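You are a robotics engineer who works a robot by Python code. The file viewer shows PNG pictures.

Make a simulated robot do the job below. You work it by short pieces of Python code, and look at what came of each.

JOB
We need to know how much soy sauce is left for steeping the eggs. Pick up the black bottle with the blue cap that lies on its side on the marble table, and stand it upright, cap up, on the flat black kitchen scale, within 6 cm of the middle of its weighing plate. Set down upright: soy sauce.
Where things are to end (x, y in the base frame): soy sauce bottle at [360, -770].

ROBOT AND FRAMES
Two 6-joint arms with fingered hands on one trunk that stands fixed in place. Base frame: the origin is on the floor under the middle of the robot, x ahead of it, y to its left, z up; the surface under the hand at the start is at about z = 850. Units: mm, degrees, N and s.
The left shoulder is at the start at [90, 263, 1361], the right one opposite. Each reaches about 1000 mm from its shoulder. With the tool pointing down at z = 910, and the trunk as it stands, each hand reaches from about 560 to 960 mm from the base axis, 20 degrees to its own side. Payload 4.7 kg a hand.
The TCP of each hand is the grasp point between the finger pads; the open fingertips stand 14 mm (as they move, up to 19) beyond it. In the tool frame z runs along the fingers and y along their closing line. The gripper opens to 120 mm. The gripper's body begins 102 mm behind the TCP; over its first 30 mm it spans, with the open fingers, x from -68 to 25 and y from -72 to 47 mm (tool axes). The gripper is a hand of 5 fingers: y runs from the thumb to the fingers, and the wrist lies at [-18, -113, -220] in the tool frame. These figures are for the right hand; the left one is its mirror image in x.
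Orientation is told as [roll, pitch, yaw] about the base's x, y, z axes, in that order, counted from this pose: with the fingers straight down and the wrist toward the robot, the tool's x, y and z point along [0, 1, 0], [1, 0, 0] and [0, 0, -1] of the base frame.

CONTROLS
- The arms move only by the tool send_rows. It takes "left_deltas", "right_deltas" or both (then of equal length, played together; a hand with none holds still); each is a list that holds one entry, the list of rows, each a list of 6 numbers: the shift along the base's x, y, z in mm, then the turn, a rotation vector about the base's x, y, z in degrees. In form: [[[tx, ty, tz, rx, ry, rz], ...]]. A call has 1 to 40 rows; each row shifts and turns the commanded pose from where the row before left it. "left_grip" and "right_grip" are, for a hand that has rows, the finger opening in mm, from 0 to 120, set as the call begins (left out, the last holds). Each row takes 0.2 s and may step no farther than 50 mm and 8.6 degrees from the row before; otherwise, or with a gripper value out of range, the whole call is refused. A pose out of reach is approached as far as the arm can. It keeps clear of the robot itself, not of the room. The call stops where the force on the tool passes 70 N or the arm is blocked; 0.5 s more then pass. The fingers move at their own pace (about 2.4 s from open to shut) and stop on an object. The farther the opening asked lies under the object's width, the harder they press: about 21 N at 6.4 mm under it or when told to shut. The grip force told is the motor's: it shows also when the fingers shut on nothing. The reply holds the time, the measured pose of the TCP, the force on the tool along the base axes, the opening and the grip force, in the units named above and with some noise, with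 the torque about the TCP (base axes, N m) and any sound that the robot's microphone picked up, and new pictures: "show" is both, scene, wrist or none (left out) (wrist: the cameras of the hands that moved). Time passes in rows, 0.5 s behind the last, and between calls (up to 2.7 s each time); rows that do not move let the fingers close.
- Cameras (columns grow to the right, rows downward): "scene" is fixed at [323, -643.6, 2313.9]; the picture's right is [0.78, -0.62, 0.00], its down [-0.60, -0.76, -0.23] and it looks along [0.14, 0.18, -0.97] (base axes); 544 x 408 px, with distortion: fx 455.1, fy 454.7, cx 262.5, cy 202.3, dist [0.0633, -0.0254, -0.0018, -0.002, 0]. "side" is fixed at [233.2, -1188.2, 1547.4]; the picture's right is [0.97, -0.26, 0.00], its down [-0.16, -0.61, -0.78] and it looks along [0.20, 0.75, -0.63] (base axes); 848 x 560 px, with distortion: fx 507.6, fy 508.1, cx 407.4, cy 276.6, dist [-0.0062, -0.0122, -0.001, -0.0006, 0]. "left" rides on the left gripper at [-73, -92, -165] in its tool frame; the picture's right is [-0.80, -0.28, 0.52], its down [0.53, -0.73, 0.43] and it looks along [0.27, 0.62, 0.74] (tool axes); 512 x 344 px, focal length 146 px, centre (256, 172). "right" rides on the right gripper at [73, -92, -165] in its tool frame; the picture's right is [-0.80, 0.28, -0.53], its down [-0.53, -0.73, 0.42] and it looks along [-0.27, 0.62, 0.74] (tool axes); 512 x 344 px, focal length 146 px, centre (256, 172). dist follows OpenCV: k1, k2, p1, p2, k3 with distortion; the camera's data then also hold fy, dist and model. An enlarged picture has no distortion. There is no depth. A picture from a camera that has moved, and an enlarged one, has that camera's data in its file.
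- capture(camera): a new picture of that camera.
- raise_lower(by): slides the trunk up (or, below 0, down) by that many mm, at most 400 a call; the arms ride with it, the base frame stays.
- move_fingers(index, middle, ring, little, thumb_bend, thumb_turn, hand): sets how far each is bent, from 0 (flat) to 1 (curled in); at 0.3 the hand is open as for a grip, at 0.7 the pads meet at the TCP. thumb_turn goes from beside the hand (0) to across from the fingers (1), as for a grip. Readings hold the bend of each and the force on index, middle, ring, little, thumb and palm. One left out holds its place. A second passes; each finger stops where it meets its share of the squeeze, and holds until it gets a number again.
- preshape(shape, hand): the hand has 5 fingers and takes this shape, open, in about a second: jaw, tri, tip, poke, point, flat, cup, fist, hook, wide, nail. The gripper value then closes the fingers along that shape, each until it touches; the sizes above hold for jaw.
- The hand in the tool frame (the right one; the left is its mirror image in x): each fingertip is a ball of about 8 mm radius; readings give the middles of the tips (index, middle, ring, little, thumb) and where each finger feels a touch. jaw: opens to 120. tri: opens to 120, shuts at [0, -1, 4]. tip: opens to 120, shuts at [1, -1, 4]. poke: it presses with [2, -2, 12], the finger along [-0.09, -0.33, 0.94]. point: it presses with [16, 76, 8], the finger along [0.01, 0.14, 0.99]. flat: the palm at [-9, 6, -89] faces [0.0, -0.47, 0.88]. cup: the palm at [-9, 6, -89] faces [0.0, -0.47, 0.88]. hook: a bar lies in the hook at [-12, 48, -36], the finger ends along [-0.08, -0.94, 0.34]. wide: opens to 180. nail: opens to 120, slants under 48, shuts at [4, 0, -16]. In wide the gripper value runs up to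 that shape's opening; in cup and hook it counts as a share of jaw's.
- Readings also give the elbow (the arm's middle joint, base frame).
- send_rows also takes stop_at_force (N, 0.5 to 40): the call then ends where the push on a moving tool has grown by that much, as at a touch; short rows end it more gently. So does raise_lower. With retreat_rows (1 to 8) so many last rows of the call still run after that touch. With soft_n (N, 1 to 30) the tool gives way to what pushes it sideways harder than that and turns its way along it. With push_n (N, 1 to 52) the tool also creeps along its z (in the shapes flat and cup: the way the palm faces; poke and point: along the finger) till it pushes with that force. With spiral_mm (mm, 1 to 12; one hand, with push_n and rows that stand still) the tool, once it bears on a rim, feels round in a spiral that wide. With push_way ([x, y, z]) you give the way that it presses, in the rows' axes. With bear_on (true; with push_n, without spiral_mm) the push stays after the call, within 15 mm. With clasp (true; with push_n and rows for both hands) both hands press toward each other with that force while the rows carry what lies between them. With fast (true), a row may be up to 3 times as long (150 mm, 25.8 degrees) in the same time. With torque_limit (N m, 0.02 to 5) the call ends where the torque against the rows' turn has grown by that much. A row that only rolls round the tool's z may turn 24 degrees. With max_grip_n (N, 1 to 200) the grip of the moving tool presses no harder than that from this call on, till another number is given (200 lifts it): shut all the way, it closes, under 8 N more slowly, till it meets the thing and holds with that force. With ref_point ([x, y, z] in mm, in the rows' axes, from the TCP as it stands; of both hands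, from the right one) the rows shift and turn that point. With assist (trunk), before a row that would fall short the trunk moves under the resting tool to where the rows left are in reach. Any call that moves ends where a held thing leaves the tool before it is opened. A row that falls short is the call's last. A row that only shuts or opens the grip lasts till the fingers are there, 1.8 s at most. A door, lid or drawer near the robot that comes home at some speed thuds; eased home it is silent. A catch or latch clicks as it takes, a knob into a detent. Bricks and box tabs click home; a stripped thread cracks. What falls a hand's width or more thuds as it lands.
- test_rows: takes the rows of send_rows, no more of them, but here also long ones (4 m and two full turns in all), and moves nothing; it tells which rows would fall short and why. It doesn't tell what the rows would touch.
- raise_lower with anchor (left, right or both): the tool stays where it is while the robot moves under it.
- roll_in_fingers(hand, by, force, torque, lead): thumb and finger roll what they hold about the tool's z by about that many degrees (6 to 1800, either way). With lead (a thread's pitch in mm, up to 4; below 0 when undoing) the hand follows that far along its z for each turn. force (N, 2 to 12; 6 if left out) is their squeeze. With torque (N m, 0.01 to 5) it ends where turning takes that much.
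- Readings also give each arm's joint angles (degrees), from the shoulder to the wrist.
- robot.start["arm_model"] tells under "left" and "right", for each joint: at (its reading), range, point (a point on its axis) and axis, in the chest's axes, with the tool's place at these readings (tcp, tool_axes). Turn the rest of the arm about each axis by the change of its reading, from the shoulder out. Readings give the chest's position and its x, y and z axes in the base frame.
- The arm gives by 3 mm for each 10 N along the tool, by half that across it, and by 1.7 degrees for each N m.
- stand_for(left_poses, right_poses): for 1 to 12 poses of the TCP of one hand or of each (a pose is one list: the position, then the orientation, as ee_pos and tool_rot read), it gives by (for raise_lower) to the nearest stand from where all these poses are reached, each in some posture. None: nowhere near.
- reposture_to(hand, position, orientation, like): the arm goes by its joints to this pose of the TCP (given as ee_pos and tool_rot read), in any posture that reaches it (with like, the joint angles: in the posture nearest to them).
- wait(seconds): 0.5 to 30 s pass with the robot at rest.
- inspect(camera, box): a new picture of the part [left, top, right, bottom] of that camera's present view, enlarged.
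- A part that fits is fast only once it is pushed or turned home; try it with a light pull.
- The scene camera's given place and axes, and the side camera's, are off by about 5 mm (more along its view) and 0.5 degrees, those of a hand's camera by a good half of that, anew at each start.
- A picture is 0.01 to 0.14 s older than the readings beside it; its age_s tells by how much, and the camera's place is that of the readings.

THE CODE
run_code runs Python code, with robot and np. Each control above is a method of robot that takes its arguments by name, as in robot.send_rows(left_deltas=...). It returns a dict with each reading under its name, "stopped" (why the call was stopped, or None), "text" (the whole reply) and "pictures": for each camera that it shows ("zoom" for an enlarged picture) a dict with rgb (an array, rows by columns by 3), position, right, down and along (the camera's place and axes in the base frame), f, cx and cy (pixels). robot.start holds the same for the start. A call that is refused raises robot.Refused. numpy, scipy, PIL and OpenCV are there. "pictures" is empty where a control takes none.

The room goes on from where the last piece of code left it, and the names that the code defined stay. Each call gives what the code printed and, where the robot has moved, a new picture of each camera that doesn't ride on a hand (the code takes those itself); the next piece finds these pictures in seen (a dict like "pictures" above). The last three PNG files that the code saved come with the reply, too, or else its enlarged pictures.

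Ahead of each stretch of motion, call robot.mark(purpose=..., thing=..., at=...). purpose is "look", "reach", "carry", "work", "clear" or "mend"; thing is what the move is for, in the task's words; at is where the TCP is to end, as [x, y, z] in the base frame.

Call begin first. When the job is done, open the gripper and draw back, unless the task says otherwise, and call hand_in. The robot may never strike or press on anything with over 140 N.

Request:
begin()

```text
The code runs in /workdir/runs/start0.
t: 0.0
left_ee_pos: [706.9, -59.6, 1213.4]
left_tool_rot: [0.1, 0.1, 0.1]
left_ft_force: [-0.2, -0.6, 0.3]
left_wrist_torque: [0.0, -0.01, 0.03]
left_gripper_width: 119.5
left_grasp_force: 0.1
left_shape: jaw
left_bend: [0.3, 0.3, 0.3, 0.3, 0.3, 0.97]
left_finger forces: [0.0, 0.0, 0.0, 0.0, 0.0, 0.0]
left_fingertips: [[-7.3, 67.6, 4.0], [13.3, 67.0, 5.2], [33.4, 69.2, -0.2], [51.2, 66.1, -21.2], [0.2, -68.8, 2.8]]
left_joint angles: [64.7, -17.5, 0.0, 89.0, -19.3, -114.5, 17.7]
left_elbow: [420.8, 67.1, 1173.3]
right_ee_pos: [417.6, -572.7, 1001.7]
right_tool_rot: [0.1, 0.0, 0.2]
right_ft_force: [-1.0, -1.1, 0.9]
right_wrist_torque: [0.01, -0.01, 0.0]
right_gripper_width: 119.7
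right_grasp_force: 0.1
right_shape: jaw
right_bend: [0.3, 0.3, 0.3, 0.3, 0.3, 0.97]
right_finger forces: [0.0, 0.0, 0.1, 0.0, 0.0, 0.0]
right_fingertips: [[6.6, 68.3, 4.2], [-14.0, 68.2, 4.6], [-32.7, 69.5, -0.5], [-51.3, 67.1, -22.9], [0.7, -69.4, 2.5]]
right_joint angles: [-33.0, 96.8, 0.0, 123.4, 44.0, -30.1, 54.4]
right_elbow: [42.9, -690.0, 1399.2]
trunk travel left (down, up): [-826.0, 114.0]
chest position: [3.8, -4.7, 1349.6]
chest axes: [[1.0, 0.0002, -0.0033], [-0.0002, 1.0, 0.0031], [0.0033, -0.0031, 1.0]]
at 0 s; pictures: scene, side
```

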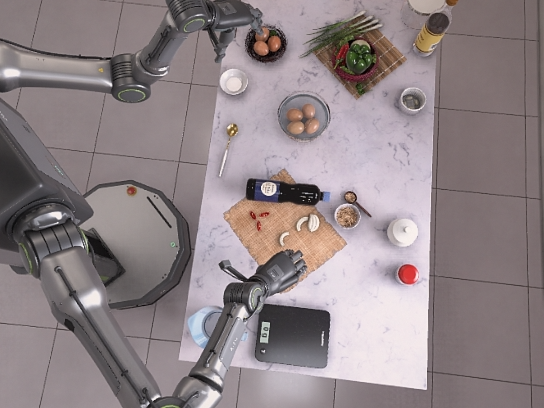

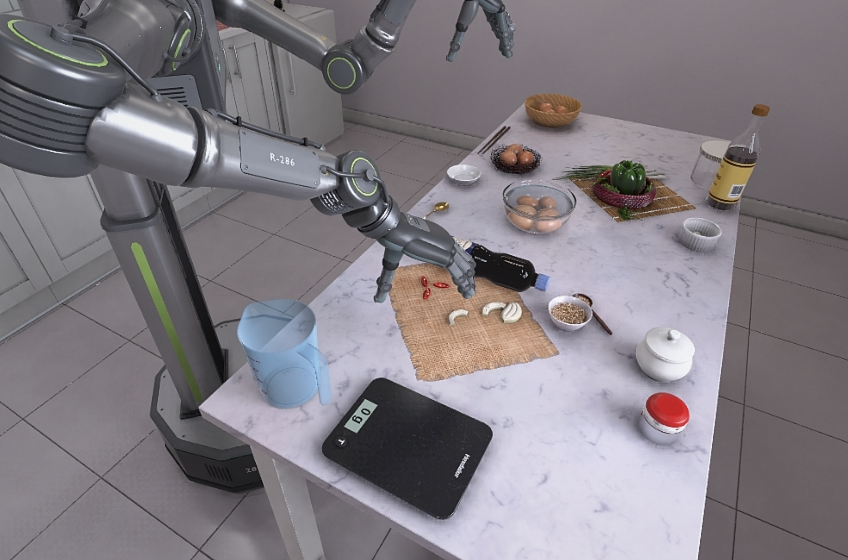

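```python
import pprint
s=robot.start
print(s.keys())
for k,v in s['pictures'].items():
    print(k,{a:(b if a!='rgb' else b.shape) for a,b in v.items()})
pprint.pprint(s['arm_model'])
z1=robot.inspect(camera='scene',box=[230,150,350,240])
z2=robot.inspect(camera='side',box=[430,210,580,310])
z3=robot.inspect(camera='scene',box=[230,280,350,380])
for z in (z1,z2,z3):
    print({a:(b if a!='rgb' else b.shape) for a,b in z['pictures']['zoom'].items()})
```

```text
dict_keys(['stopped', 'text', 't', 'left_ee_pos', 'left_tool_rot', 'left_ft_force', 'left_wrist_torque', 'left_gripper_width', 'left_grasp_force', 'left_shape', 'left_bend', 'left_finger forces', 'left_fingertips', 'left_joint angles', 'left_elbow', 'right_ee_pos', 'right_tool_rot', 'right_ft_force', 'right_wrist_torque', 'right_gripper_width', 'right_grasp_force', 'right_shape', 'right_bend', 'right_finger forces', 'right_fingertips', 'right_joint angles', 'right_elbow', 'trunk travel left (down, up)', 'chest position', 'chest axes', 'pictures', 'arm_model'])
scene {'position': array([ 323. , -643.6, 2313.9]), 'right': array([ 0.7835, -0.6214,  0.    ]), 'down': array([-0.6046, -0.7623, -0.2309]), 'along': array([ 0.1435,  0.1809, -0.973 ]), 'f': 455.1, 'cx': 262.5, 'cy': 202.3, 'fy': 454.7, 'dist': array([ 0.0633, -0.0254, -0.0018, -0.002 ,  0.    ]), 'model': 'radial', 'age_s': 0.117, 'rgb': (408, 544, 3)}
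right {'position': array([ 326.5, -500.1, 1167.3]), 'right': array([ 0.2818, -0.8043,  0.5232]), 'down': array([-0.7321, -0.5327, -0.4246]), 'along': array([ 0.6202, -0.2634, -0.7389]), 'f': 146.0, 'cx': 256.0, 'cy': 172.0, 'age_s': 0.037, 'rgb': (344, 512, 3)}
left {'position': array([ 616.2, -133.5, 1378.5]), 'right': array([-0.2801, -0.8041, -0.5245]), 'down': array([-0.7332,  0.5319, -0.4239]), 'along': array([ 0.6197,  0.2658, -0.7385]), 'f': 146.0, 'cx': 256.0, 'cy': 172.0, 'age_s': 0.035, 'rgb': (344, 512, 3)}
side {'position': array([  233.2, -1188.2,  1547.4]), 'right': array([ 0.9657, -0.2596,  0.    ]), 'down': array([-0.1633, -0.6073, -0.7775]), 'along': array([ 0.2019,  0.7508, -0.6289]), 'f': 507.6, 'cx': 407.4, 'cy': 276.6, 'fy': 508.1, 'dist': array([-0.0062, -0.0122, -0.001 , -0.0006,  0.    ]), 'model': 'radial', 'age_s': 0.104, 'rgb': (560, 848, 3)}
{'left': {'at': [64.66, -17.49, 0.0, 89.02, -19.31, -114.52, 17.69],
          'axis': [[0.001, -0.9562, -0.2926],
                   [0.4251, -0.2644, 0.8657],
                   [0.0, 0.0, 0.0],
                   [-0.5143, -0.8576, -0.0094],
                   [-0.4377, 0.2719, -0.857],
                   [-0.2415, -0.9537, -0.1793],
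                   [-0.6063, 0.004, 0.7952]],
          'point': [[65.5, 195.4, 0.0],
                    [85.6, 267.2, 12.0],
                    [181.0, 210.7, -52.1],
                    [417.4, 70.3, -173.7],
                    [487.0, 27.8, -100.9],
                    [584.0, -32.5, 89.1],
                    [617.4, -32.7, 45.3]],
          'range': [[-66.0, 170.0],
                    [-23.0, 147.0],
                    [0.0, 0.0],
                    [2.0, 144.0],
                    [-164.0, 164.0],
                    [-115.0, 115.0],
                    [-172.0, 172.0]],
          'slides': [False, False, False, False, False, False, False],
          'tcp': [698.7, -51.5, -130.5],
          'tool_axes': [[-0.0001, 1.0, -0.0052],
                        [1.0, 0.0002, 0.0056],
                        [0.0056, -0.0052, -1.0]]},
 'right': {'at': [-32.97, 96.81, 0.0, 123.41, 44.02, -30.08, 54.41],
           'axis': [[-0.001, -0.9544, 0.2985],
                    [-0.8407, 0.1624, 0.5166],
                    [0.0, 0.0, 0.0],
                    [0.5325, 0.0744, 0.8431],
                    [0.756, 0.4063, -0.5133],
                    [0.6475, -0.5793, 0.4951],
                    [0.6059, -0.0027, -0.7955]],
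           'point': [[65.5, -187.1, 1.1],
                     [53.3, -261.6, 4.8],
                     [40.7, -387.6, 23.9],
                     [38.5, -687.0, 51.7],
                     [129.7, -674.1, -7.1],
                     [297.3, -584.0, -120.9],
                     [330.6, -584.1, -164.6]],
           'range': [[-66.0, 170.0],
                     [-23.0, 147.0],
                     [0.0, 0.0],
                     [2.0, 144.0],
                     [-164.0, 164.0],
                     [-115.0, 115.0],
                     [-172.0, 172.0]],
           'slides': [False, False, False, False, False, False, False],
           'tcp': [411.8, -566.9, -340.7],
           'tool_axes': [[-0.001, 1.0, -0.0041],
                         [1.0, 0.001, 0.0051],
                         [0.0051, -0.0041, -1.0]]}}
{'position': array([ 323. , -643.6, 2313.9]), 'right': array([ 0.7835, -0.6214,  0.    ]), 'down': array([-0.6046, -0.7623, -0.2309]), 'along': array([ 0.1435,  0.1809, -0.973 ]), 'f': 2066.1, 'cx': 147.2, 'cy': 237.6, 'age_s': 0.117, 'rgb': (410, 544, 3)}
{'position': array([  233.2, -1188.2,  1547.4]), 'right': array([ 0.9657, -0.2596,  0.    ]), 'down': array([-0.1633, -0.6073, -0.7775]), 'along': array([ 0.2019,  0.7508, -0.6289]), 'f': 2864.3, 'cx': -127.5, 'cy': 376.0, 'age_s': 0.104, 'rgb': (565, 848, 3)}
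{'position': array([ 323. , -643.6, 2313.9]), 'right': array([ 0.7835, -0.6214,  0.    ]), 'down': array([-0.6046, -0.7623, -0.2309]), 'along': array([ 0.1435,  0.1809, -0.973 ]), 'f': 1883.2, 'cx': 158.5, 'cy': -321.5, 'age_s': 0.117, 'rgb': (410, 544, 3)}
at 0 s; pictures: 002_zoom.png, 003_zoom.png, 004_zoom.png
```

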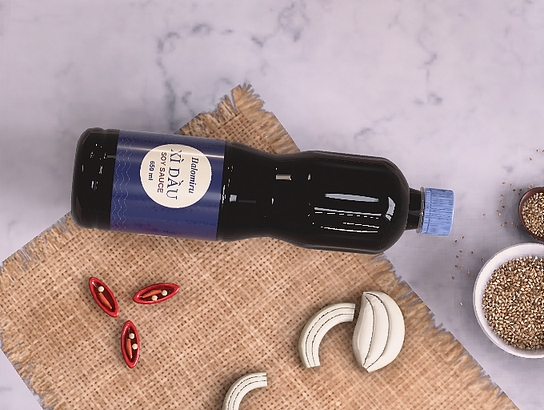

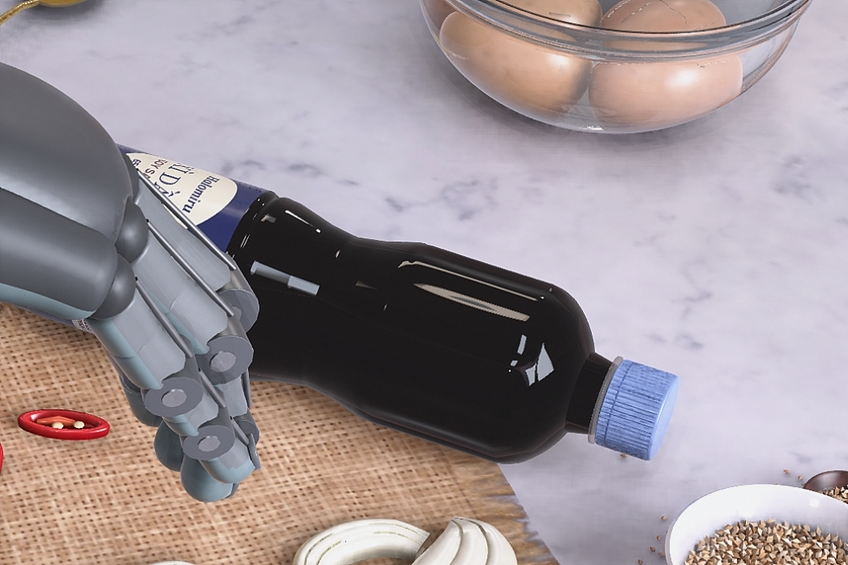

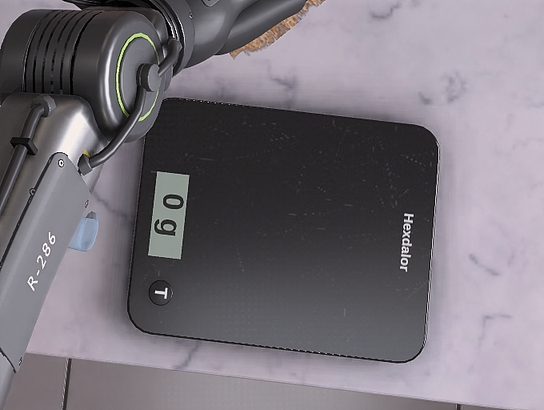

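```python
import cv2
from PIL import Image
def ray(p,u,v):
    if 'dist' in p:
        K=np.array([[p['f'],0,p['cx']],[0,p.get('fy',p['f']),p['cy']],[0,0,1]])
        x,y=cv2.undistortPoints(np.array([[[u,v]]],float),K,np.array(p['dist']))[0,0]
    else:
        x,y=(u-p['cx'])/p['f'],(v-p['cy'])/p['f']
    d=np.array(p['along'])+x*np.array(p['right'])+y*np.array(p['down'])
    return np.array(p['position'],float),d/np.linalg.norm(d)
def onz(p,u,v,z):
    o,d=ray(p,u,v); return o+d*(z-o[2])/d[2]
def tri(*obs):
    A=np.zeros((3,3));b=np.zeros(3);R=[]
    for p,u,v in obs:
        o,d=ray(p,u,v);M=np.eye(3)-np.outer(d,d);A+=M;b+=M@o;R.append((M,o))
    X=np.linalg.solve(A,b)
    return X.round(1),[round(np.linalg.norm(M@(X-o)),1) for M,o in R]
def proj(p,X):
    d=np.array(X,float)-p['position']
    x,y,z=d@p['right'],d@p['down'],d@p['along']
    x,y=x/z,y/z
    if 'dist' in p:
        k1,k2,p1,p2,k3=p['dist'];r2=x*x+y*y;k=1+k1*r2+k2*r2*r2+k3*r2**3
        x,y=x*k+2*p1*x*y+p2*(r2+2*x*x),y*k+p1*(r2+2*y*y)+2*p2*x*y
    return np.array([p['f']*x+p['cx'],p.get('fy',p['f'])*y+p['cy']])
Z1,Z2,Z3=[z['pictures']['zoom'] for z in (z1,z2,z3)]
print('cap centre',tri((Z1,437,211),(Z2,637,409)))
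print('cap top',tri((Z1,452,213),(Z2,663,416)))
print('chili',tri((Z1,156,294),(Z2,63,424)))
z4=robot.inspect(camera='side',box=[310,365,510,530]);Z4=z4['pictures']['zoom']
print({a:(b if a!='rgb' else b.shape) for a,b in Z4.items()})
Image.fromarray(Z4['rgb']).save('z4.png')
for c in ('right','left'):
    Image.fromarray(s['pictures'][c]['rgb']).resize((1024,688),Image.LANCZOS).save(c+'.png')
```

```text
cap centre (array([ 706.5, -491.3,  888.3]), [np.float64(0.3), np.float64(0.3)])
cap top (array([ 713.1, -499. ,  889.8]), [np.float64(0.8), np.float64(0.8)])
chili (array([ 516.9, -409.2,  856.1]), [np.float64(0.1), np.float64(0.1)])
{'position': array([  233.2, -1188.2,  1547.4]), 'right': array([ 0.9657, -0.2596,  0.    ]), 'down': array([-0.1633, -0.6073, -0.7775]), 'along': array([ 0.2019,  0.7508, -0.6289]), 'f': 1729.0, 'cx': 414.7, 'cy': -301.2, 'age_s': 0.104, 'rgb': (565, 848, 3)}
at 0 s; pictures: z4.png, right.png, left.png
```

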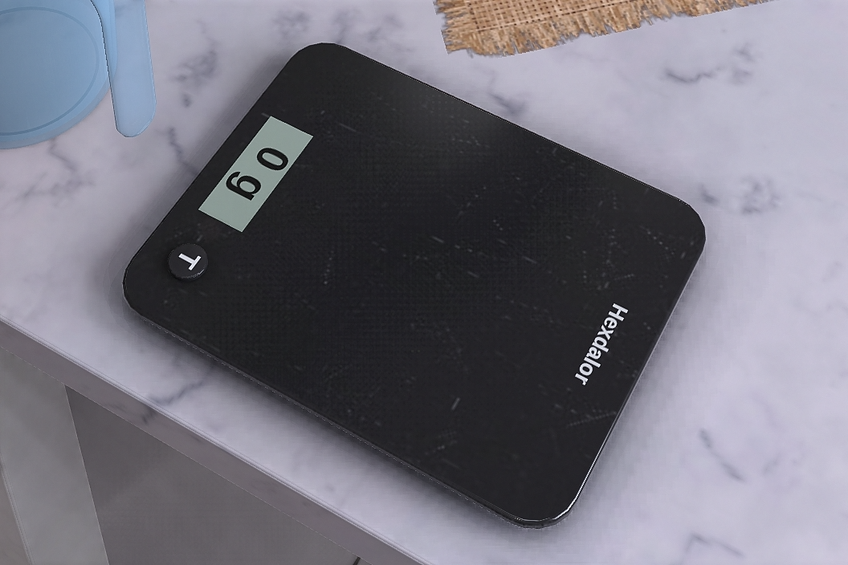

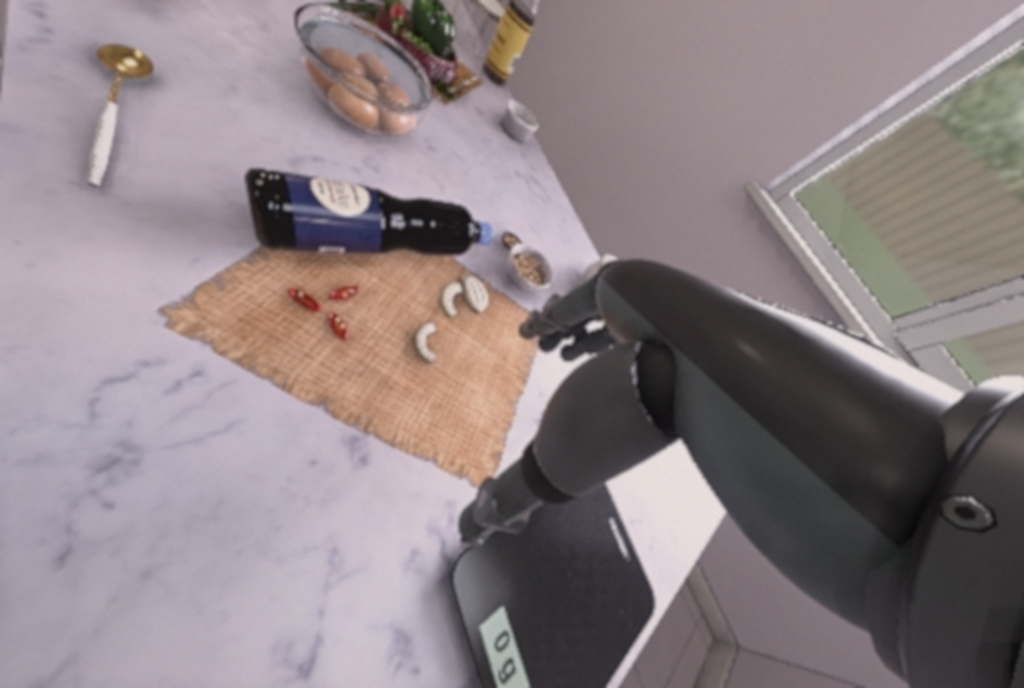

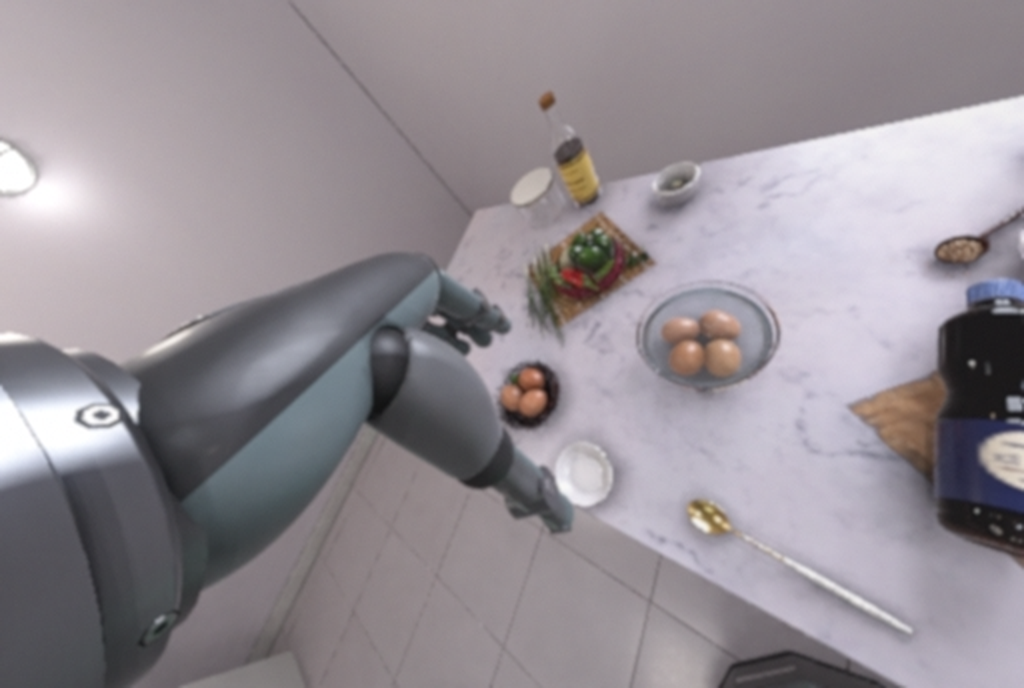

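```python
print('T',tri((Z3,161,293),(Z4,188,261)))
for a,b in [((157,172),(270,116)),((186,174),(313,136)),((181,259),(242,232)),((148,256),(198,210))]:
    print('disp',tri((Z3,*a),(Z4,*b)))
print('Hex',tri((Z3,407,243),(Z4,601,345)))
zs=872
for uv in [(150,95),(441,125),(423,365),(126,330)]:
    print(onz(Z3,*uv,zs).round(1))
print('bottle')
zb=888
for nm,uv in dict(baseT=(82,129),baseB=(72,222),baseC=(74,176),lab1T=(119,130),lab1B=(110,230),lab2T=(226,142),lab2B=(217,240),waistT=(277,155),waistB=(268,237),shT=(330,152),shB=(322,250),sh2T=(385,158),sh2B=(375,254),neck=(410,209),capT=(440,189),capB=(436,235),top=(453,213)).items():
    print(nm,onz(Z1,*uv,zb).round(1))
z5=robot.inspect(camera='scene',box=[240,165,340,215]);Z5=z5['pictures']['zoom']
print({a:(b if a!='rgb' else b.shape) for a,b in Z5.items()})
Image.fromarray(Z5['rgb']).resize((Z5['rgb'].shape[1]*2,Z5['rgb'].shape[0]*2),Image.LANCZOS).save('z5.png')
z6=robot.inspect(camera='right',box=[105,70,265,180]);Z6=z6['pictures']['zoom']
print({a:(b if a!='rgb' else b.shape) for a,b in Z6.items()})
Image.fromarray(Z6['rgb']).save('z6.png')
z7=robot.inspect(camera='side',box=[200,270,400,440]);Z7=z7['pictures']['zoom']
print({a:(b if a!='rgb' else b.shape) for a,b in Z7.items()})
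Image.fromarray(Z7['rgb']).save('z7.png')
```

```text
T (array([ 250.3, -738.1,  871.7]), [np.float64(0.1), np.float64(0.1)])
disp (array([ 301.1, -669.2,  870.4]), [np.float64(0.2), np.float64(0.2)])
disp (array([ 317.9, -683.9,  867.9]), [np.float64(0.7), np.float64(0.7)])
disp (array([ 276.4, -728.6,  870.1]), [np.float64(0.3), np.float64(0.3)])
disp (array([ 258.9, -711.9,  870. ]), [np.float64(0.0), np.float64(0.0)])
Hex (array([ 413.8, -823.1,  870.2]), [np.float64(0.2), np.float64(0.2)])
[ 331.8 -622.3  872. ]
[ 488.1 -774.2  872. ]
[ 368.2 -894.9  872. ]
[ 214.6 -742.3  872. ]
bottle
baseT [ 546.4 -286.6  888. ]
baseB [ 498.5 -336.4  888. ]
baseC [ 520.4 -310.6  888. ]
lab1T [ 566.8 -303.7  888. ]
lab1B [ 516.  -357.7  888. ]
lab2T [ 621.4 -358.4  888. ]
lab2B [ 571.  -410.6  888. ]
waistT [ 643.9 -388.6  888. ]
waistB [ 600.7 -431.4  888. ]
shT [ 675.1 -410.5  888. ]
shB [ 624.7 -462.5  888. ]
sh2T [ 703.1 -438.4  888. ]
sh2B [ 652.2 -488.1  888. ]
neck [ 692.8 -478.3  888. ]
capT [ 719.1 -480.4  888. ]
capB [ 695.  -504.3  888. ]
top [ 714.9 -499.6  888. ]
{'position': array([ 323. , -643.6, 2313.9]), 'right': array([ 0.7835, -0.6214,  0.    ]), 'down': array([-0.6046, -0.7623, -0.2309]), 'along': array([ 0.1435,  0.1809, -0.973 ]), 'f': 2478.6, 'cx': 122.3, 'cy': 271.5, 'age_s': 0.117, 'rgb': (410, 544, 3)}
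{'position': array([ 326.5, -500.1, 1167.3]), 'right': array([ 0.2818, -0.8043,  0.5232]), 'down': array([-0.7321, -0.5327, -0.4246]), 'along': array([ 0.6202, -0.2634, -0.7389]), 'f': 456.7, 'cx': 478.0, 'cy': 319.0, 'age_s': 0.037, 'rgb': (344, 512, 3)}
{'position': array([  233.2, -1188.2,  1547.4]), 'right': array([ 0.9657, -0.2596,  0.    ]), 'down': array([-0.1633, -0.6073, -0.7775]), 'along': array([ 0.2019,  0.7508, -0.6289]), 'f': 1684.4, 'cx': 781.1, 'cy': 21.7, 'age_s': 0.104, 'rgb': (565, 848, 3)}
at 0 s; pictures: z5.png, z6.png, z7.png
```

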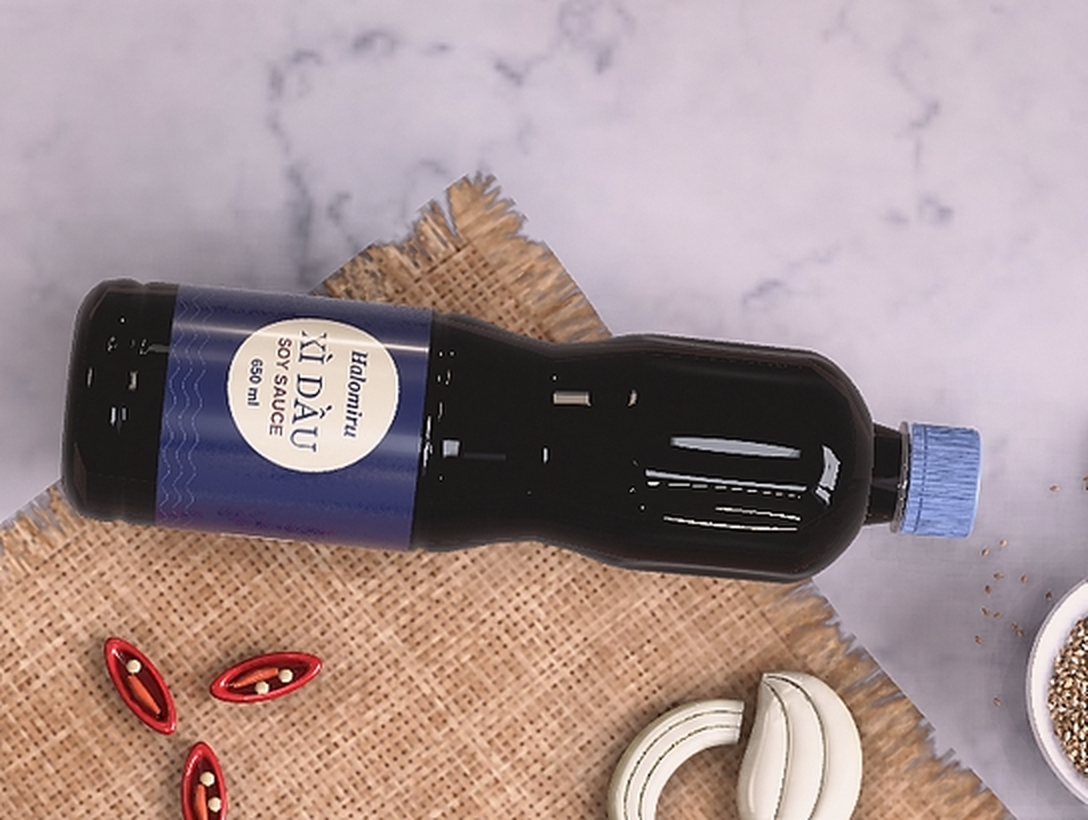

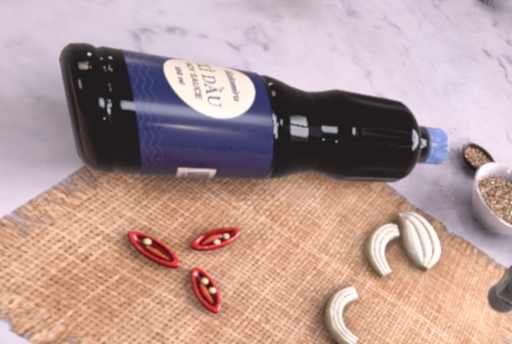

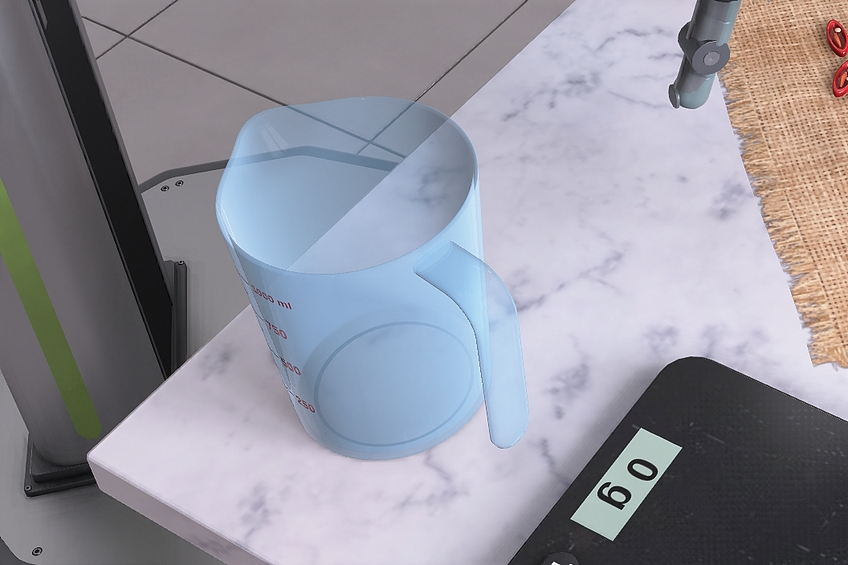

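```python
from scipy.spatial.transform import Rotation as Rot, Slerp
from scipy.optimize import least_squares
am=s['arm_model']['right']
CH=np.array(s['chest position']);CA=np.array(s['chest axes']).T
R0=np.array([[0,1,0],[1,0,0],[0,0,-1.]]).T
def fk(q,dz=0):
    R=np.eye(3);t=np.zeros(3);pts=[]
    for i in range(7):
        p=np.array(am['point'][i]);a=np.array(am['axis'][i])
        pts.append(R@p+t)
        if np.linalg.norm(a)>0:
            Ri=Rot.from_rotvec(a/np.linalg.norm(a)*np.radians(q[i]-am['at'][i])).as_matrix()
            t=R@(p-Ri@p)+t;R=R@Ri
    P=R@np.array(am['tcp'])+t;T=R@np.array(am['tool_axes']).T
    w=lambda x:CA@x+CH+[0,0,dz]
    return w(P),CA@T,np.array([w(x) for x in pts])
P,T,pts=fk(am['at']);print(P,T.round(3),pts.round(0))
lo=np.array([r[0] for r in am['range']]);hi=np.array([r[1] for r in am['range']])
idx=[0,1,3,4,5,6]
def ik(P,T,q0,dz=0):
    def f(x):
        q=np.zeros(7);q[idx]=x
        p,t,_=fk(q,dz)
        return np.r_[p-P,Rot.from_matrix(t@T.T).as_rotvec()*300]
    x0=np.clip(np.array(q0)[idx],lo[idx]+.01,hi[idx]-.01)
    r=least_squares(f,x0,bounds=(lo[idx],hi[idx]))
    q=np.zeros(7);q[idx]=r.x
    return q,np.linalg.norm(r.fun)
def rpy(T): return Rot.from_matrix(T@R0.T).as_euler('xyz',degrees=True)
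def Tof(r): return Rot.from_euler('xyz',r,degrees=True).as_matrix()@R0
# jug
print('jug bottom',onz(Z7,394,385,853).round(0), onz(Z7,316,390,853).round(0))
for z in (980,1000,1020):
    print(z,[onz(Z7,*uv,z).round(0) for uv in [(348,186),(218,200),(477,170),(330,273),(380,97),(250,115),(515,300)]])
print('handle',onz(Z7,505,445,875).round(0))
B0=np.array([520.6,-311.0,888]);B1=np.array([714.5,-499.3,888]);ax=(B1-B0)/np.linalg.norm(B1-B0);print(ax,np.linalg.norm(B1-B0),np.degrees(np.arctan2(ax[1],ax[0])))
def interp(Pa,Ta,Pb,Tb,n):
    sl=Slerp([0,1],Rot.from_matrix([Ta,Tb]))
    return [(Pa+(Pb-Pa)*k/n,sl(k/n).as_matrix()) for k in range(1,n+1)]
def follow(path,q,show=1):
    out=[]
    for i,(P,T) in enumerate(path):
        q,e=ik(P,T,q);out.append(q)
        if i%show==show-1: 
            pts=fk(q)[2];print(P.round(0),q.round(0),round(e,1),'elb',pts[3].round(0),'wr',pts[5].round(0))
    return out
def upright(h,sg):
    z=np.array([np.cos(np.radians(h)),np.sin(np.radians(h)),0]);x=np.array([0,0,sg*1.]);return np.array([x,np.cross(z,x),z]).T
P0=np.array(s['right_ee_pos']);T0=Tof(s['right_tool_rot'])
for nm,sg,hs in (('A',1,(-45,-60,-75)),('B',-1,(-20,0,20))):
    x=sg*ax;z=np.array([0,0,-1.]);Tg=np.array([x,np.cross(z,x),z]).T
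    Pg=B0+ax*130
    print(nm,rpy(Tg))
    qs=follow(interp(P0,T0,Pg+[0,0,100],Tg,8)+[(Pg,Tg)],am['at'],show=3)
    for h in hs:
        print(' h',h)
        follow(interp(Pg+[0,0,120],Tg,np.array([360,-770,1000.]),upright(h,sg),9),qs[-1],show=3)
```

```text
[ 414.58907 -570.46147 1005.78367] [[-0.001  1.     0.002]
 [ 1.     0.001 -0.001]
 [-0.001  0.002 -1.   ]] [[  69. -192. 1350.]
 [  57. -266. 1353.]
 [  45. -392. 1372.]
 [  43. -692. 1399.]
 [ 134. -679. 1340.]
 [ 301. -588. 1226.]
 [ 334. -588. 1182.]]
jug bottom [ 185. -596.  853.] [ 146. -589.  853.]
980 [array([ 183., -578.,  980.]), array([ 123., -571.,  980.]), array([ 244., -583.,  980.]), array([ 171., -632.,  980.]), array([ 203., -517.,  980.]), array([ 139., -514.,  980.]), array([ 250., -670.,  980.])]
1000 [array([ 185., -599., 1000.]), array([ 127., -593., 1000.]), array([ 244., -604., 1000.]), array([ 174., -652., 1000.]), array([ 204., -540., 1000.]), array([ 142., -537., 1000.]), array([ 249., -688., 1000.])]
1020 [array([ 187., -621., 1020.]), array([ 131., -615., 1020.]), array([ 243., -625., 1020.]), array([ 176., -672., 1020.]), array([ 205., -564., 1020.]), array([ 146., -561., 1020.]), array([ 249., -707., 1020.])]
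handle [ 235. -666.  875.]
[ 0.71739032 -0.69667147  0.        ] 270.28521972168585 -44.16056146628769
A [   0.            0.         -134.16056147]
[ 491. -509.  997.] [   7.   46.    0.  129.   17. -112.   66.] 0.0 elb [ 153. -572. 1060.] wr [ 405. -433. 1217.]
[ 565. -444.  991.] [  20.   11.    0.  107.  -40. -115.   78.] 100.0 elb [ 254. -337.  968.] wr [ 535. -293. 1131.]
[ 614. -402.  888.] [  66.   14.    0.    2.  -10. -104.  134.] 84.7 elb [ 492. -285. 1218.] wr [ 781. -315. 1067.]
 h -45
[ 529. -524. 1005.] [  67.   20.    0.    2.  -28. -104.  148.] 219.1 elb [ 495. -327. 1239.] wr [ 787. -388. 1103.]
[ 445. -647. 1003.] [  -3.   33.    0.  121.  -36. -110.  143.] 0.0 elb [  82. -499.  990.] wr [ 383. -426. 1097.]
[ 360. -770. 1000.] [-17.  40.   0. 112. -49. -94. 172.] 50.8 elb [ -19. -538. 1029.] wr [ 307. -508. 1010.]
 h -60
[ 529. -524. 1005.] [  67.   20.    0.    2.  -29. -107.  151.] 202.5 elb [ 494. -324. 1235.] wr [ 785. -382. 1097.]
[ 445. -647. 1003.] [   2.   28.    0.  115.  -46. -115.  141.] 9.0 elb [ 119. -470.  976.] wr [ 424. -415. 1082.]
[ 360. -770. 1000.] [ -10.   37.    0.  106.  -53. -105.  172.] 33.6 elb [  30. -526. 1011.] wr [ 357. -508. 1002.]
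 h -75
[ 529. -524. 1005.] [  66.   20.    0.    2.  -30. -110.  153.] 185.4 elb [ 493. -323. 1232.] wr [ 784. -381. 1092.]
[ 445. -647. 1003.] [   5.   24.    0.  107.  -55. -115.  143.] 38.1 elb [ 142. -443.  966.] wr [ 456. -408. 1051.]
[ 360. -770. 1000.] [  -2.   36.    0.   97.  -56. -115.  172.] 26.7 elb [  85. -518. 1003.] wr [ 413. -517.  997.]
B [ 0.          0.         45.83943853]
[ 491. -509.  997.] [ -4.  69.   0. 118.  65. -59.   8.] 0.0 elb [  79. -667. 1196.] wr [ 388. -560. 1217.]
[ 565. -444.  991.] [ 13.  52.   0. 108.  66. -77. -14.] 0.0 elb [ 182. -600. 1103.] wr [ 481. -523. 1212.]
[ 614. -402.  888.] [ 18.  36.   0.  91.  60. -79. -38.] 0.0 elb [ 229. -510. 1033.] wr [ 548. -495. 1108.]
 h -20
[ 529. -524. 1005.] [ -8.  69.   0. 116.  68. -42. -41.] 0.0 elb [  63. -666. 1194.] wr [ 377. -572. 1196.]
[ 445. -647. 1003.] [-40.  81.   0. 108.  49.  14. -47.] 0.0 elb [ -40. -681. 1309.] wr [ 226. -671. 1119.]
[ 360. -770. 1000.] [-38.  67.   0.  76.  23.  58. -48.] 0.0 elb [ -87. -649. 1227.] wr [ 114. -801. 1018.]
 h 0
[ 529. -524. 1005.] [ -9.  70.   0. 112.  85. -38. -58.] 0.0 elb [  58. -670. 1204.] wr [ 378. -599. 1188.]
[ 445. -647. 1003.] [ -27.   74.    0.   93.  164.  -34. -168.] 38.6 elb [ -18. -675. 1247.] wr [ 270. -732. 1101.]
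[ 360. -770. 1000.] [  -5.   70.    0.   34.  164.  -99. -172.] 167.0 elb [  77. -669. 1202.] wr [ 215. -944. 1090.]
 h 20
[ 529. -524. 1005.] [ -9.  70.   0. 106. 103. -39. -77.] 0.0 elb [  60. -670. 1204.] wr [ 384. -627. 1179.]
[ 445. -647. 1003.] [ -23.   73.    0.   81.  164.  -58. -170.] 13.6 elb [  -2. -673. 1233.] wr [ 272. -788. 1095.]
[ 360. -770. 1000.] [   0.   69.    0.   28.  163. -115. -172.] 159.6 elb [ 102. -665. 1196.] wr [ 230. -947. 1087.]
at 0 s; pictures: none, as the robot has not moved
```

```python
np.set_printoptions(suppress=True,linewidth=160)
for h in (-20,-10,0,10,20,30):
    for z in (985,1040):
        q,e=ik(np.array([360,-770,z*1.]),upright(h,-1),[-38,67,0,76,23,58,-48]);pts=fk(q)[2]
        print(h,z,q.round(0),round(e,1),pts[3].round(0),pts[5].round(0))
# bottle model overlays
prof=[(0,28),(4,34),(12,36.5),(105,36.5),(142,30),(168,36),(215,36),(230,30),(240,15),(250,15),(251,17),(271,17)]
def draw_bottle(p,b0,a,img=None,sc=1,col=(0,255,0)):
    if img is None: img=cv2.resize(p['rgb'],None,fx=sc,fy=sc,interpolation=cv2.INTER_CUBIC).copy()
    for sg in (1,-1):
        L=[]
        for t,r in prof:
            c=b0+a*t;n=np.cross(a,c-p['position']);n/=np.linalg.norm(n)
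            L.append((proj(p,c+sg*r*n)+.5)*sc-.5)
        cv2.polylines(img,[(np.array(L)*16).round().astype(np.int32)],False,col,1,cv2.LINE_AA,4)
    u=np.cross(a,[0.3,0.5,0.8]);u/=np.linalg.norm(u);v=np.cross(a,u)
    for t,r in (prof[0],prof[-1]):
        L=[(proj(p,b0+a*t+r*(np.cos(k)*u+np.sin(k)*v))+.5)*sc-.5 for k in np.linspace(0,6.284,40)]
        cv2.polylines(img,[(np.array(L)*16).round().astype(np.int32)],False,col,1,cv2.LINE_AA,4)
    return img
def draw_tips(p,r,img,sc=1,side='right'):
    P=np.array(r[side+'_ee_pos']);T=Tof(r[side+'_tool_rot'])
    for t in r[side+'_fingertips']:
        X=P+T@np.array(t);uv=(proj(p,X)+.5)*sc-.5;rad=8*p['f']*sc/((X-p['position'])@p['along'])
        cv2.circle(img,tuple((uv*16).round().astype(int)),int(rad*16),(255,255,0),1,cv2.LINE_AA,4)
    return img
Image.fromarray(draw_bottle(Z6,B0,ax,sc=2)).save('o6.png')
Z8=robot.inspect(camera='side',box=[360,215,560,325])['pictures']['zoom']
Image.fromarray(draw_tips(Z8,s,draw_bottle(Z8,B0,ax))).save('o8.png')
Z9=robot.inspect(camera='left',box=[400,120,512,300])['pictures']['zoom']
Image.fromarray(draw_bottle(Z9,B0,ax,sc=2)).save('o9.png')
```

```text
-20 985 [-36.  65.   0.  74.  20.  58. -47.] 0.0 [ -85. -644. 1210.] [ 114. -801. 1003.]
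-20 1040 [-44.  74.   0.  82.  32.  58. -53.] 0.0 [ -85. -663. 1279.] [ 114. -801. 1058.]
-10 985 [-30.  65.   0.  63.   8.  72. -37.] 0.0 [ -57. -647. 1194.] [ 123. -843. 1003.]
-10 1040 [-38.  73.   0.  71.  18.  69. -41.] 0.0 [ -66. -665. 1257.] [ 123. -843. 1058.]
0 985 [-21.  64.   0.  49.  -3.  88. -31.] 0.0 [ -13. -649. 1173.] [ 140. -883. 1003.]
0 1040 [-29.  71.   0.  59.   6.  83. -32.] 0.0 [ -35. -666. 1229.] [ 140. -883. 1058.]
10 985 [ -7.  63.   0.  29. -17. 108. -28.] 0.0 [  60. -648. 1154.] [ 163. -920. 1003.]
10 1040 [-18.  69.   0.  44.  -6.  99. -26.] 0.0 [  14. -665. 1201.] [ 163. -920. 1058.]
20 985 [ -3.  64.   0.  25. -24. 115. -29.] 23.1 [  85. -650. 1159.] [ 183. -929. 1017.]
20 1040 [ -6.  68.   0.  30. -18. 115. -25.] 8.5 [  72. -663. 1187.] [ 188. -943. 1062.]
30 985 [ -5.  65.   0.  32. -26. 115. -28.] 54.4 [  76. -655. 1169.] [ 203. -926. 1034.]
30 1040 [ -7.  69.   0.  36. -20. 115. -24.] 41.7 [  65. -667. 1198.] [ 207. -938. 1079.]
at 0 s; pictures: o6.png, o8.png, o9.png
```

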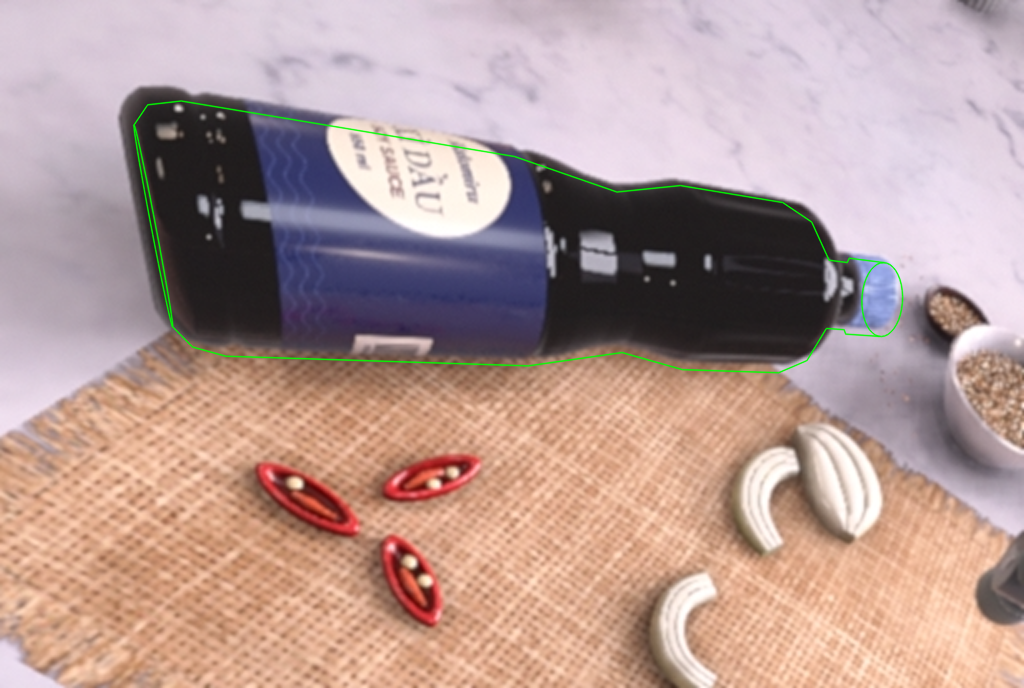

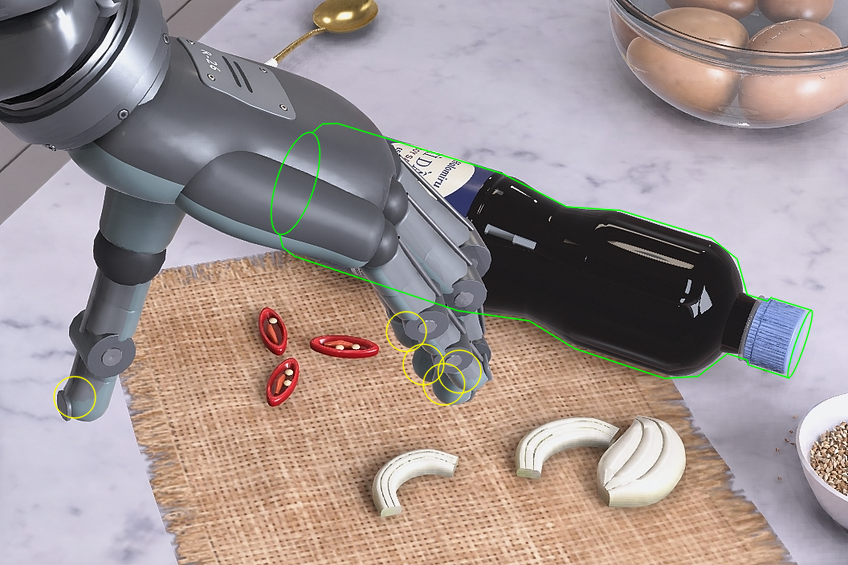

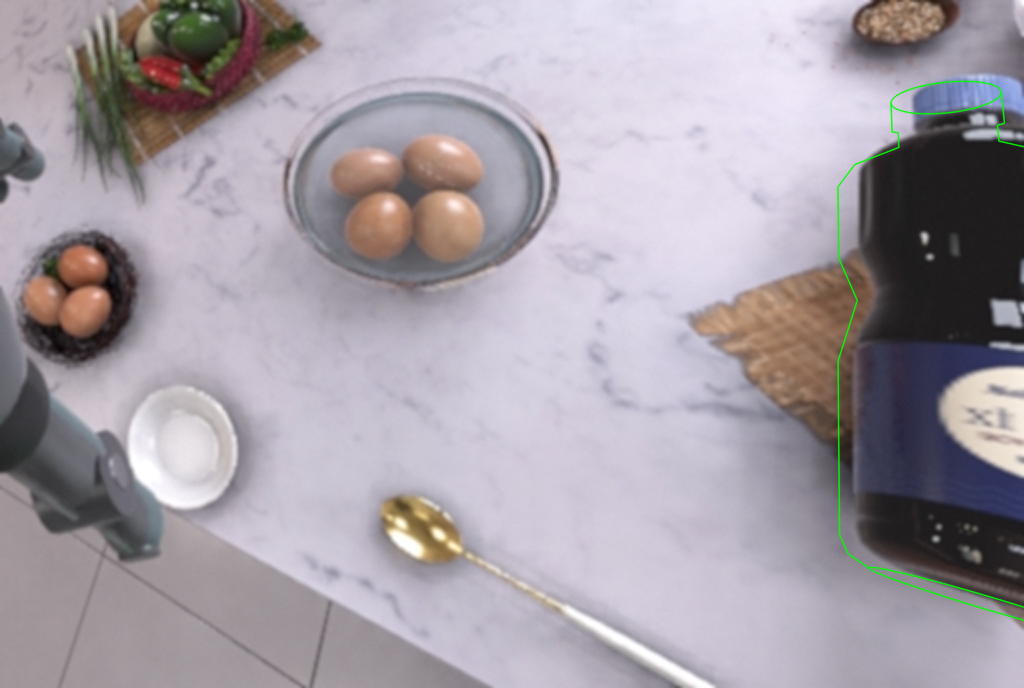

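```python
from scipy.interpolate import CubicSpline, PchipInterpolator
def rows_of(P,T,path):
    R=[]
    for p,t in path:
        R.append([float(v) for v in np.r_[p-P,np.degrees(Rot.from_matrix(t@T.T).as_rotvec())]]);P,T=p,t
    return R
def stats(R):
    R=np.array(R);return len(R),np.linalg.norm(R[:,:3],axis=1).round(0),np.linalg.norm(R[:,3:],axis=1).round(1)
def bez(C,u):
    C=[np.array(c,float) for c in C]
    while len(C)>1: C=[a+(b-a)*u for a,b in zip(C[:-1],C[1:])]
    return C[0]
ease=lambda u:0.5-0.5*np.cos(np.pi*u)
S0=114
x=-ax;z=np.array([0,0,-1.]);Tg=np.array([x,np.cross(z,x),z]).T
Pg=B0+ax*S0;Pg[2]=884
Ppre=Pg+[0,0,72]
sl=Slerp([0,1],Rot.from_matrix([T0,Tg]))
n=11
reach=[(bez([P0,P0+(Ppre-P0)*[.45,.45,0]+[0,0,8],Ppre+[0,0,55],Ppre],ease(k/n)),sl(min(1,ease(k/n)*1.03)).as_matrix()) for k in range(1,n+1)]
Rr=rows_of(P0,T0,reach);print(stats(Rr))
tips=np.array(s['right_fingertips'])
def dist_bottle(X):
    t=np.clip((X-B0)@ax,0,271);return np.linalg.norm(X-B0-t*ax)-36.5
for p,t in reach: print(p.round(0),round(min(dist_bottle(p+t@k)-8 for k in tips)))
print(robot.test_rows(right_deltas=[Rr+[[0,0,-36,0,0,0]]*2])['text'])
# carry in joint space
qg,_=ik(Pg,Tg,[18,36,0,91,60,-79,-38]);print(qg.round(1))
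ql,_=ik(Pg+[-5,-8,70],Tg,qg);print(ql.round(1))
Tf=upright(3,-1);Pf=np.array([361,-774,870.+S0])
qa,_=ik(Pf+[0,0,70],Tf,[-29,71,0,59,6,83,-32]);qf,_=ik(Pf,Tf,qa);print(qa.round(1),qf.round(1))
for u in np.linspace(0,1,11):
    p,t,pts=fk(ql+(qa-ql)*u);print(round(u,1),p.round(0),'axis',(-t[:,0]).round(2),'base',(p+t[:,0]*S0).round(0),'cam',(p+t@[73,-92,-165]).round(0),'wr',pts[5].round(0))
```

```text
(11, array([ 7., 21., 34., 43., 46., 43., 34., 23., 15.,  9.,  3.]), array([1. , 2.8, 4.4, 5.6, 6.4, 6.7, 6.4, 5.6, 4.4, 2.4, 0. ]))
[ 423. -568. 1002.] 183
[ 438. -553. 1003.] 164
[ 462. -529. 1005.] 135
[ 492. -499. 1006.] 102
[ 525. -466. 1004.] 76
[ 556. -436. 1000.] 63
[ 579. -413.  991.] 59
[ 594. -399.  980.] 58
[ 601. -392.  968.] 55
[ 602. -391.  959.] 51
[ 602. -390.  956.] 49
every row is in reach
right fingertips at the last pose, as now bent (base frame): [[643.0, -336.0, 882.0], [657.0, -350.0, 881.0], [672.0, -364.0, 886.0], [684.0, -378.0, 908.0], [552.0, -439.0, 883.0]]
[ 16.   35.2   0.   94.   59.  -78.9 -37. ]
[ 18.1  41.2   0.  100.4  63.9 -82.9 -29.5]
[-27.   72.1   0.   55.9   4.1  87.3 -29.9] [-16.5  63.7   0.   42.3  -7.6  94.3 -29.5]
0.0 [ 597. -398.  954.] axis [ 0.72 -0.7  -0.  ] base [ 516. -319.  954.] cam [ 481. -414. 1119.] wr [ 531. -492. 1174.]
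0.1 [ 632. -473.  928.] axis [ 0.55 -0.82  0.15] base [ 569. -379.  911.] cam [ 490. -453. 1071.] wr [ 514. -536. 1137.]
0.2 [ 649. -560.  915.] axis [ 0.38 -0.87  0.32] base [ 606. -461.  879.] cam [ 490. -504. 1028.] wr [ 489. -581. 1104.]
0.3 [ 649. -647.  918.] axis [ 0.23 -0.84  0.5 ] base [ 623. -552.  861.] cam [ 480. -562.  991.] wr [ 458. -626. 1076.]
0.4 [ 634. -723.  935.] axis [ 0.1  -0.74  0.66] base [ 622. -638.  859.] cam [ 460. -622.  964.] wr [ 422. -670. 1053.]
0.5 [ 608. -779.  962.] axis [ 0.01 -0.61  0.8 ] base [ 607. -710.  871.] cam [ 431. -682.  947.] wr [ 380. -714. 1037.]
0.6 [ 575. -812.  992.] axis [-0.04 -0.45  0.89] base [ 580. -761.  890.] cam [ 394. -736.  940.] wr [ 335. -756. 1028.]
0.7 [ 535. -823. 1018.] axis [-0.07 -0.29  0.95] base [ 543. -789.  910.] cam [ 352. -783.  941.] wr [ 288. -796. 1027.]
0.8 [ 488. -815. 1037.] axis [-0.07 -0.16  0.98] base [ 496. -796.  925.] cam [ 306. -821.  949.] wr [ 240. -833. 1034.]
0.9 [ 430. -796. 1047.] axis [-0.05 -0.06  1.  ] base [ 436. -789.  933.] cam [ 255. -851.  962.] wr [ 193. -868. 1049.]
1.0 [ 361. -774. 1054.] axis [0. 0. 1.] base [ 361. -774.  940.] cam [ 201. -875.  981.] wr [ 147. -899. 1072.]
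at 0 s; pictures: scene, side
```

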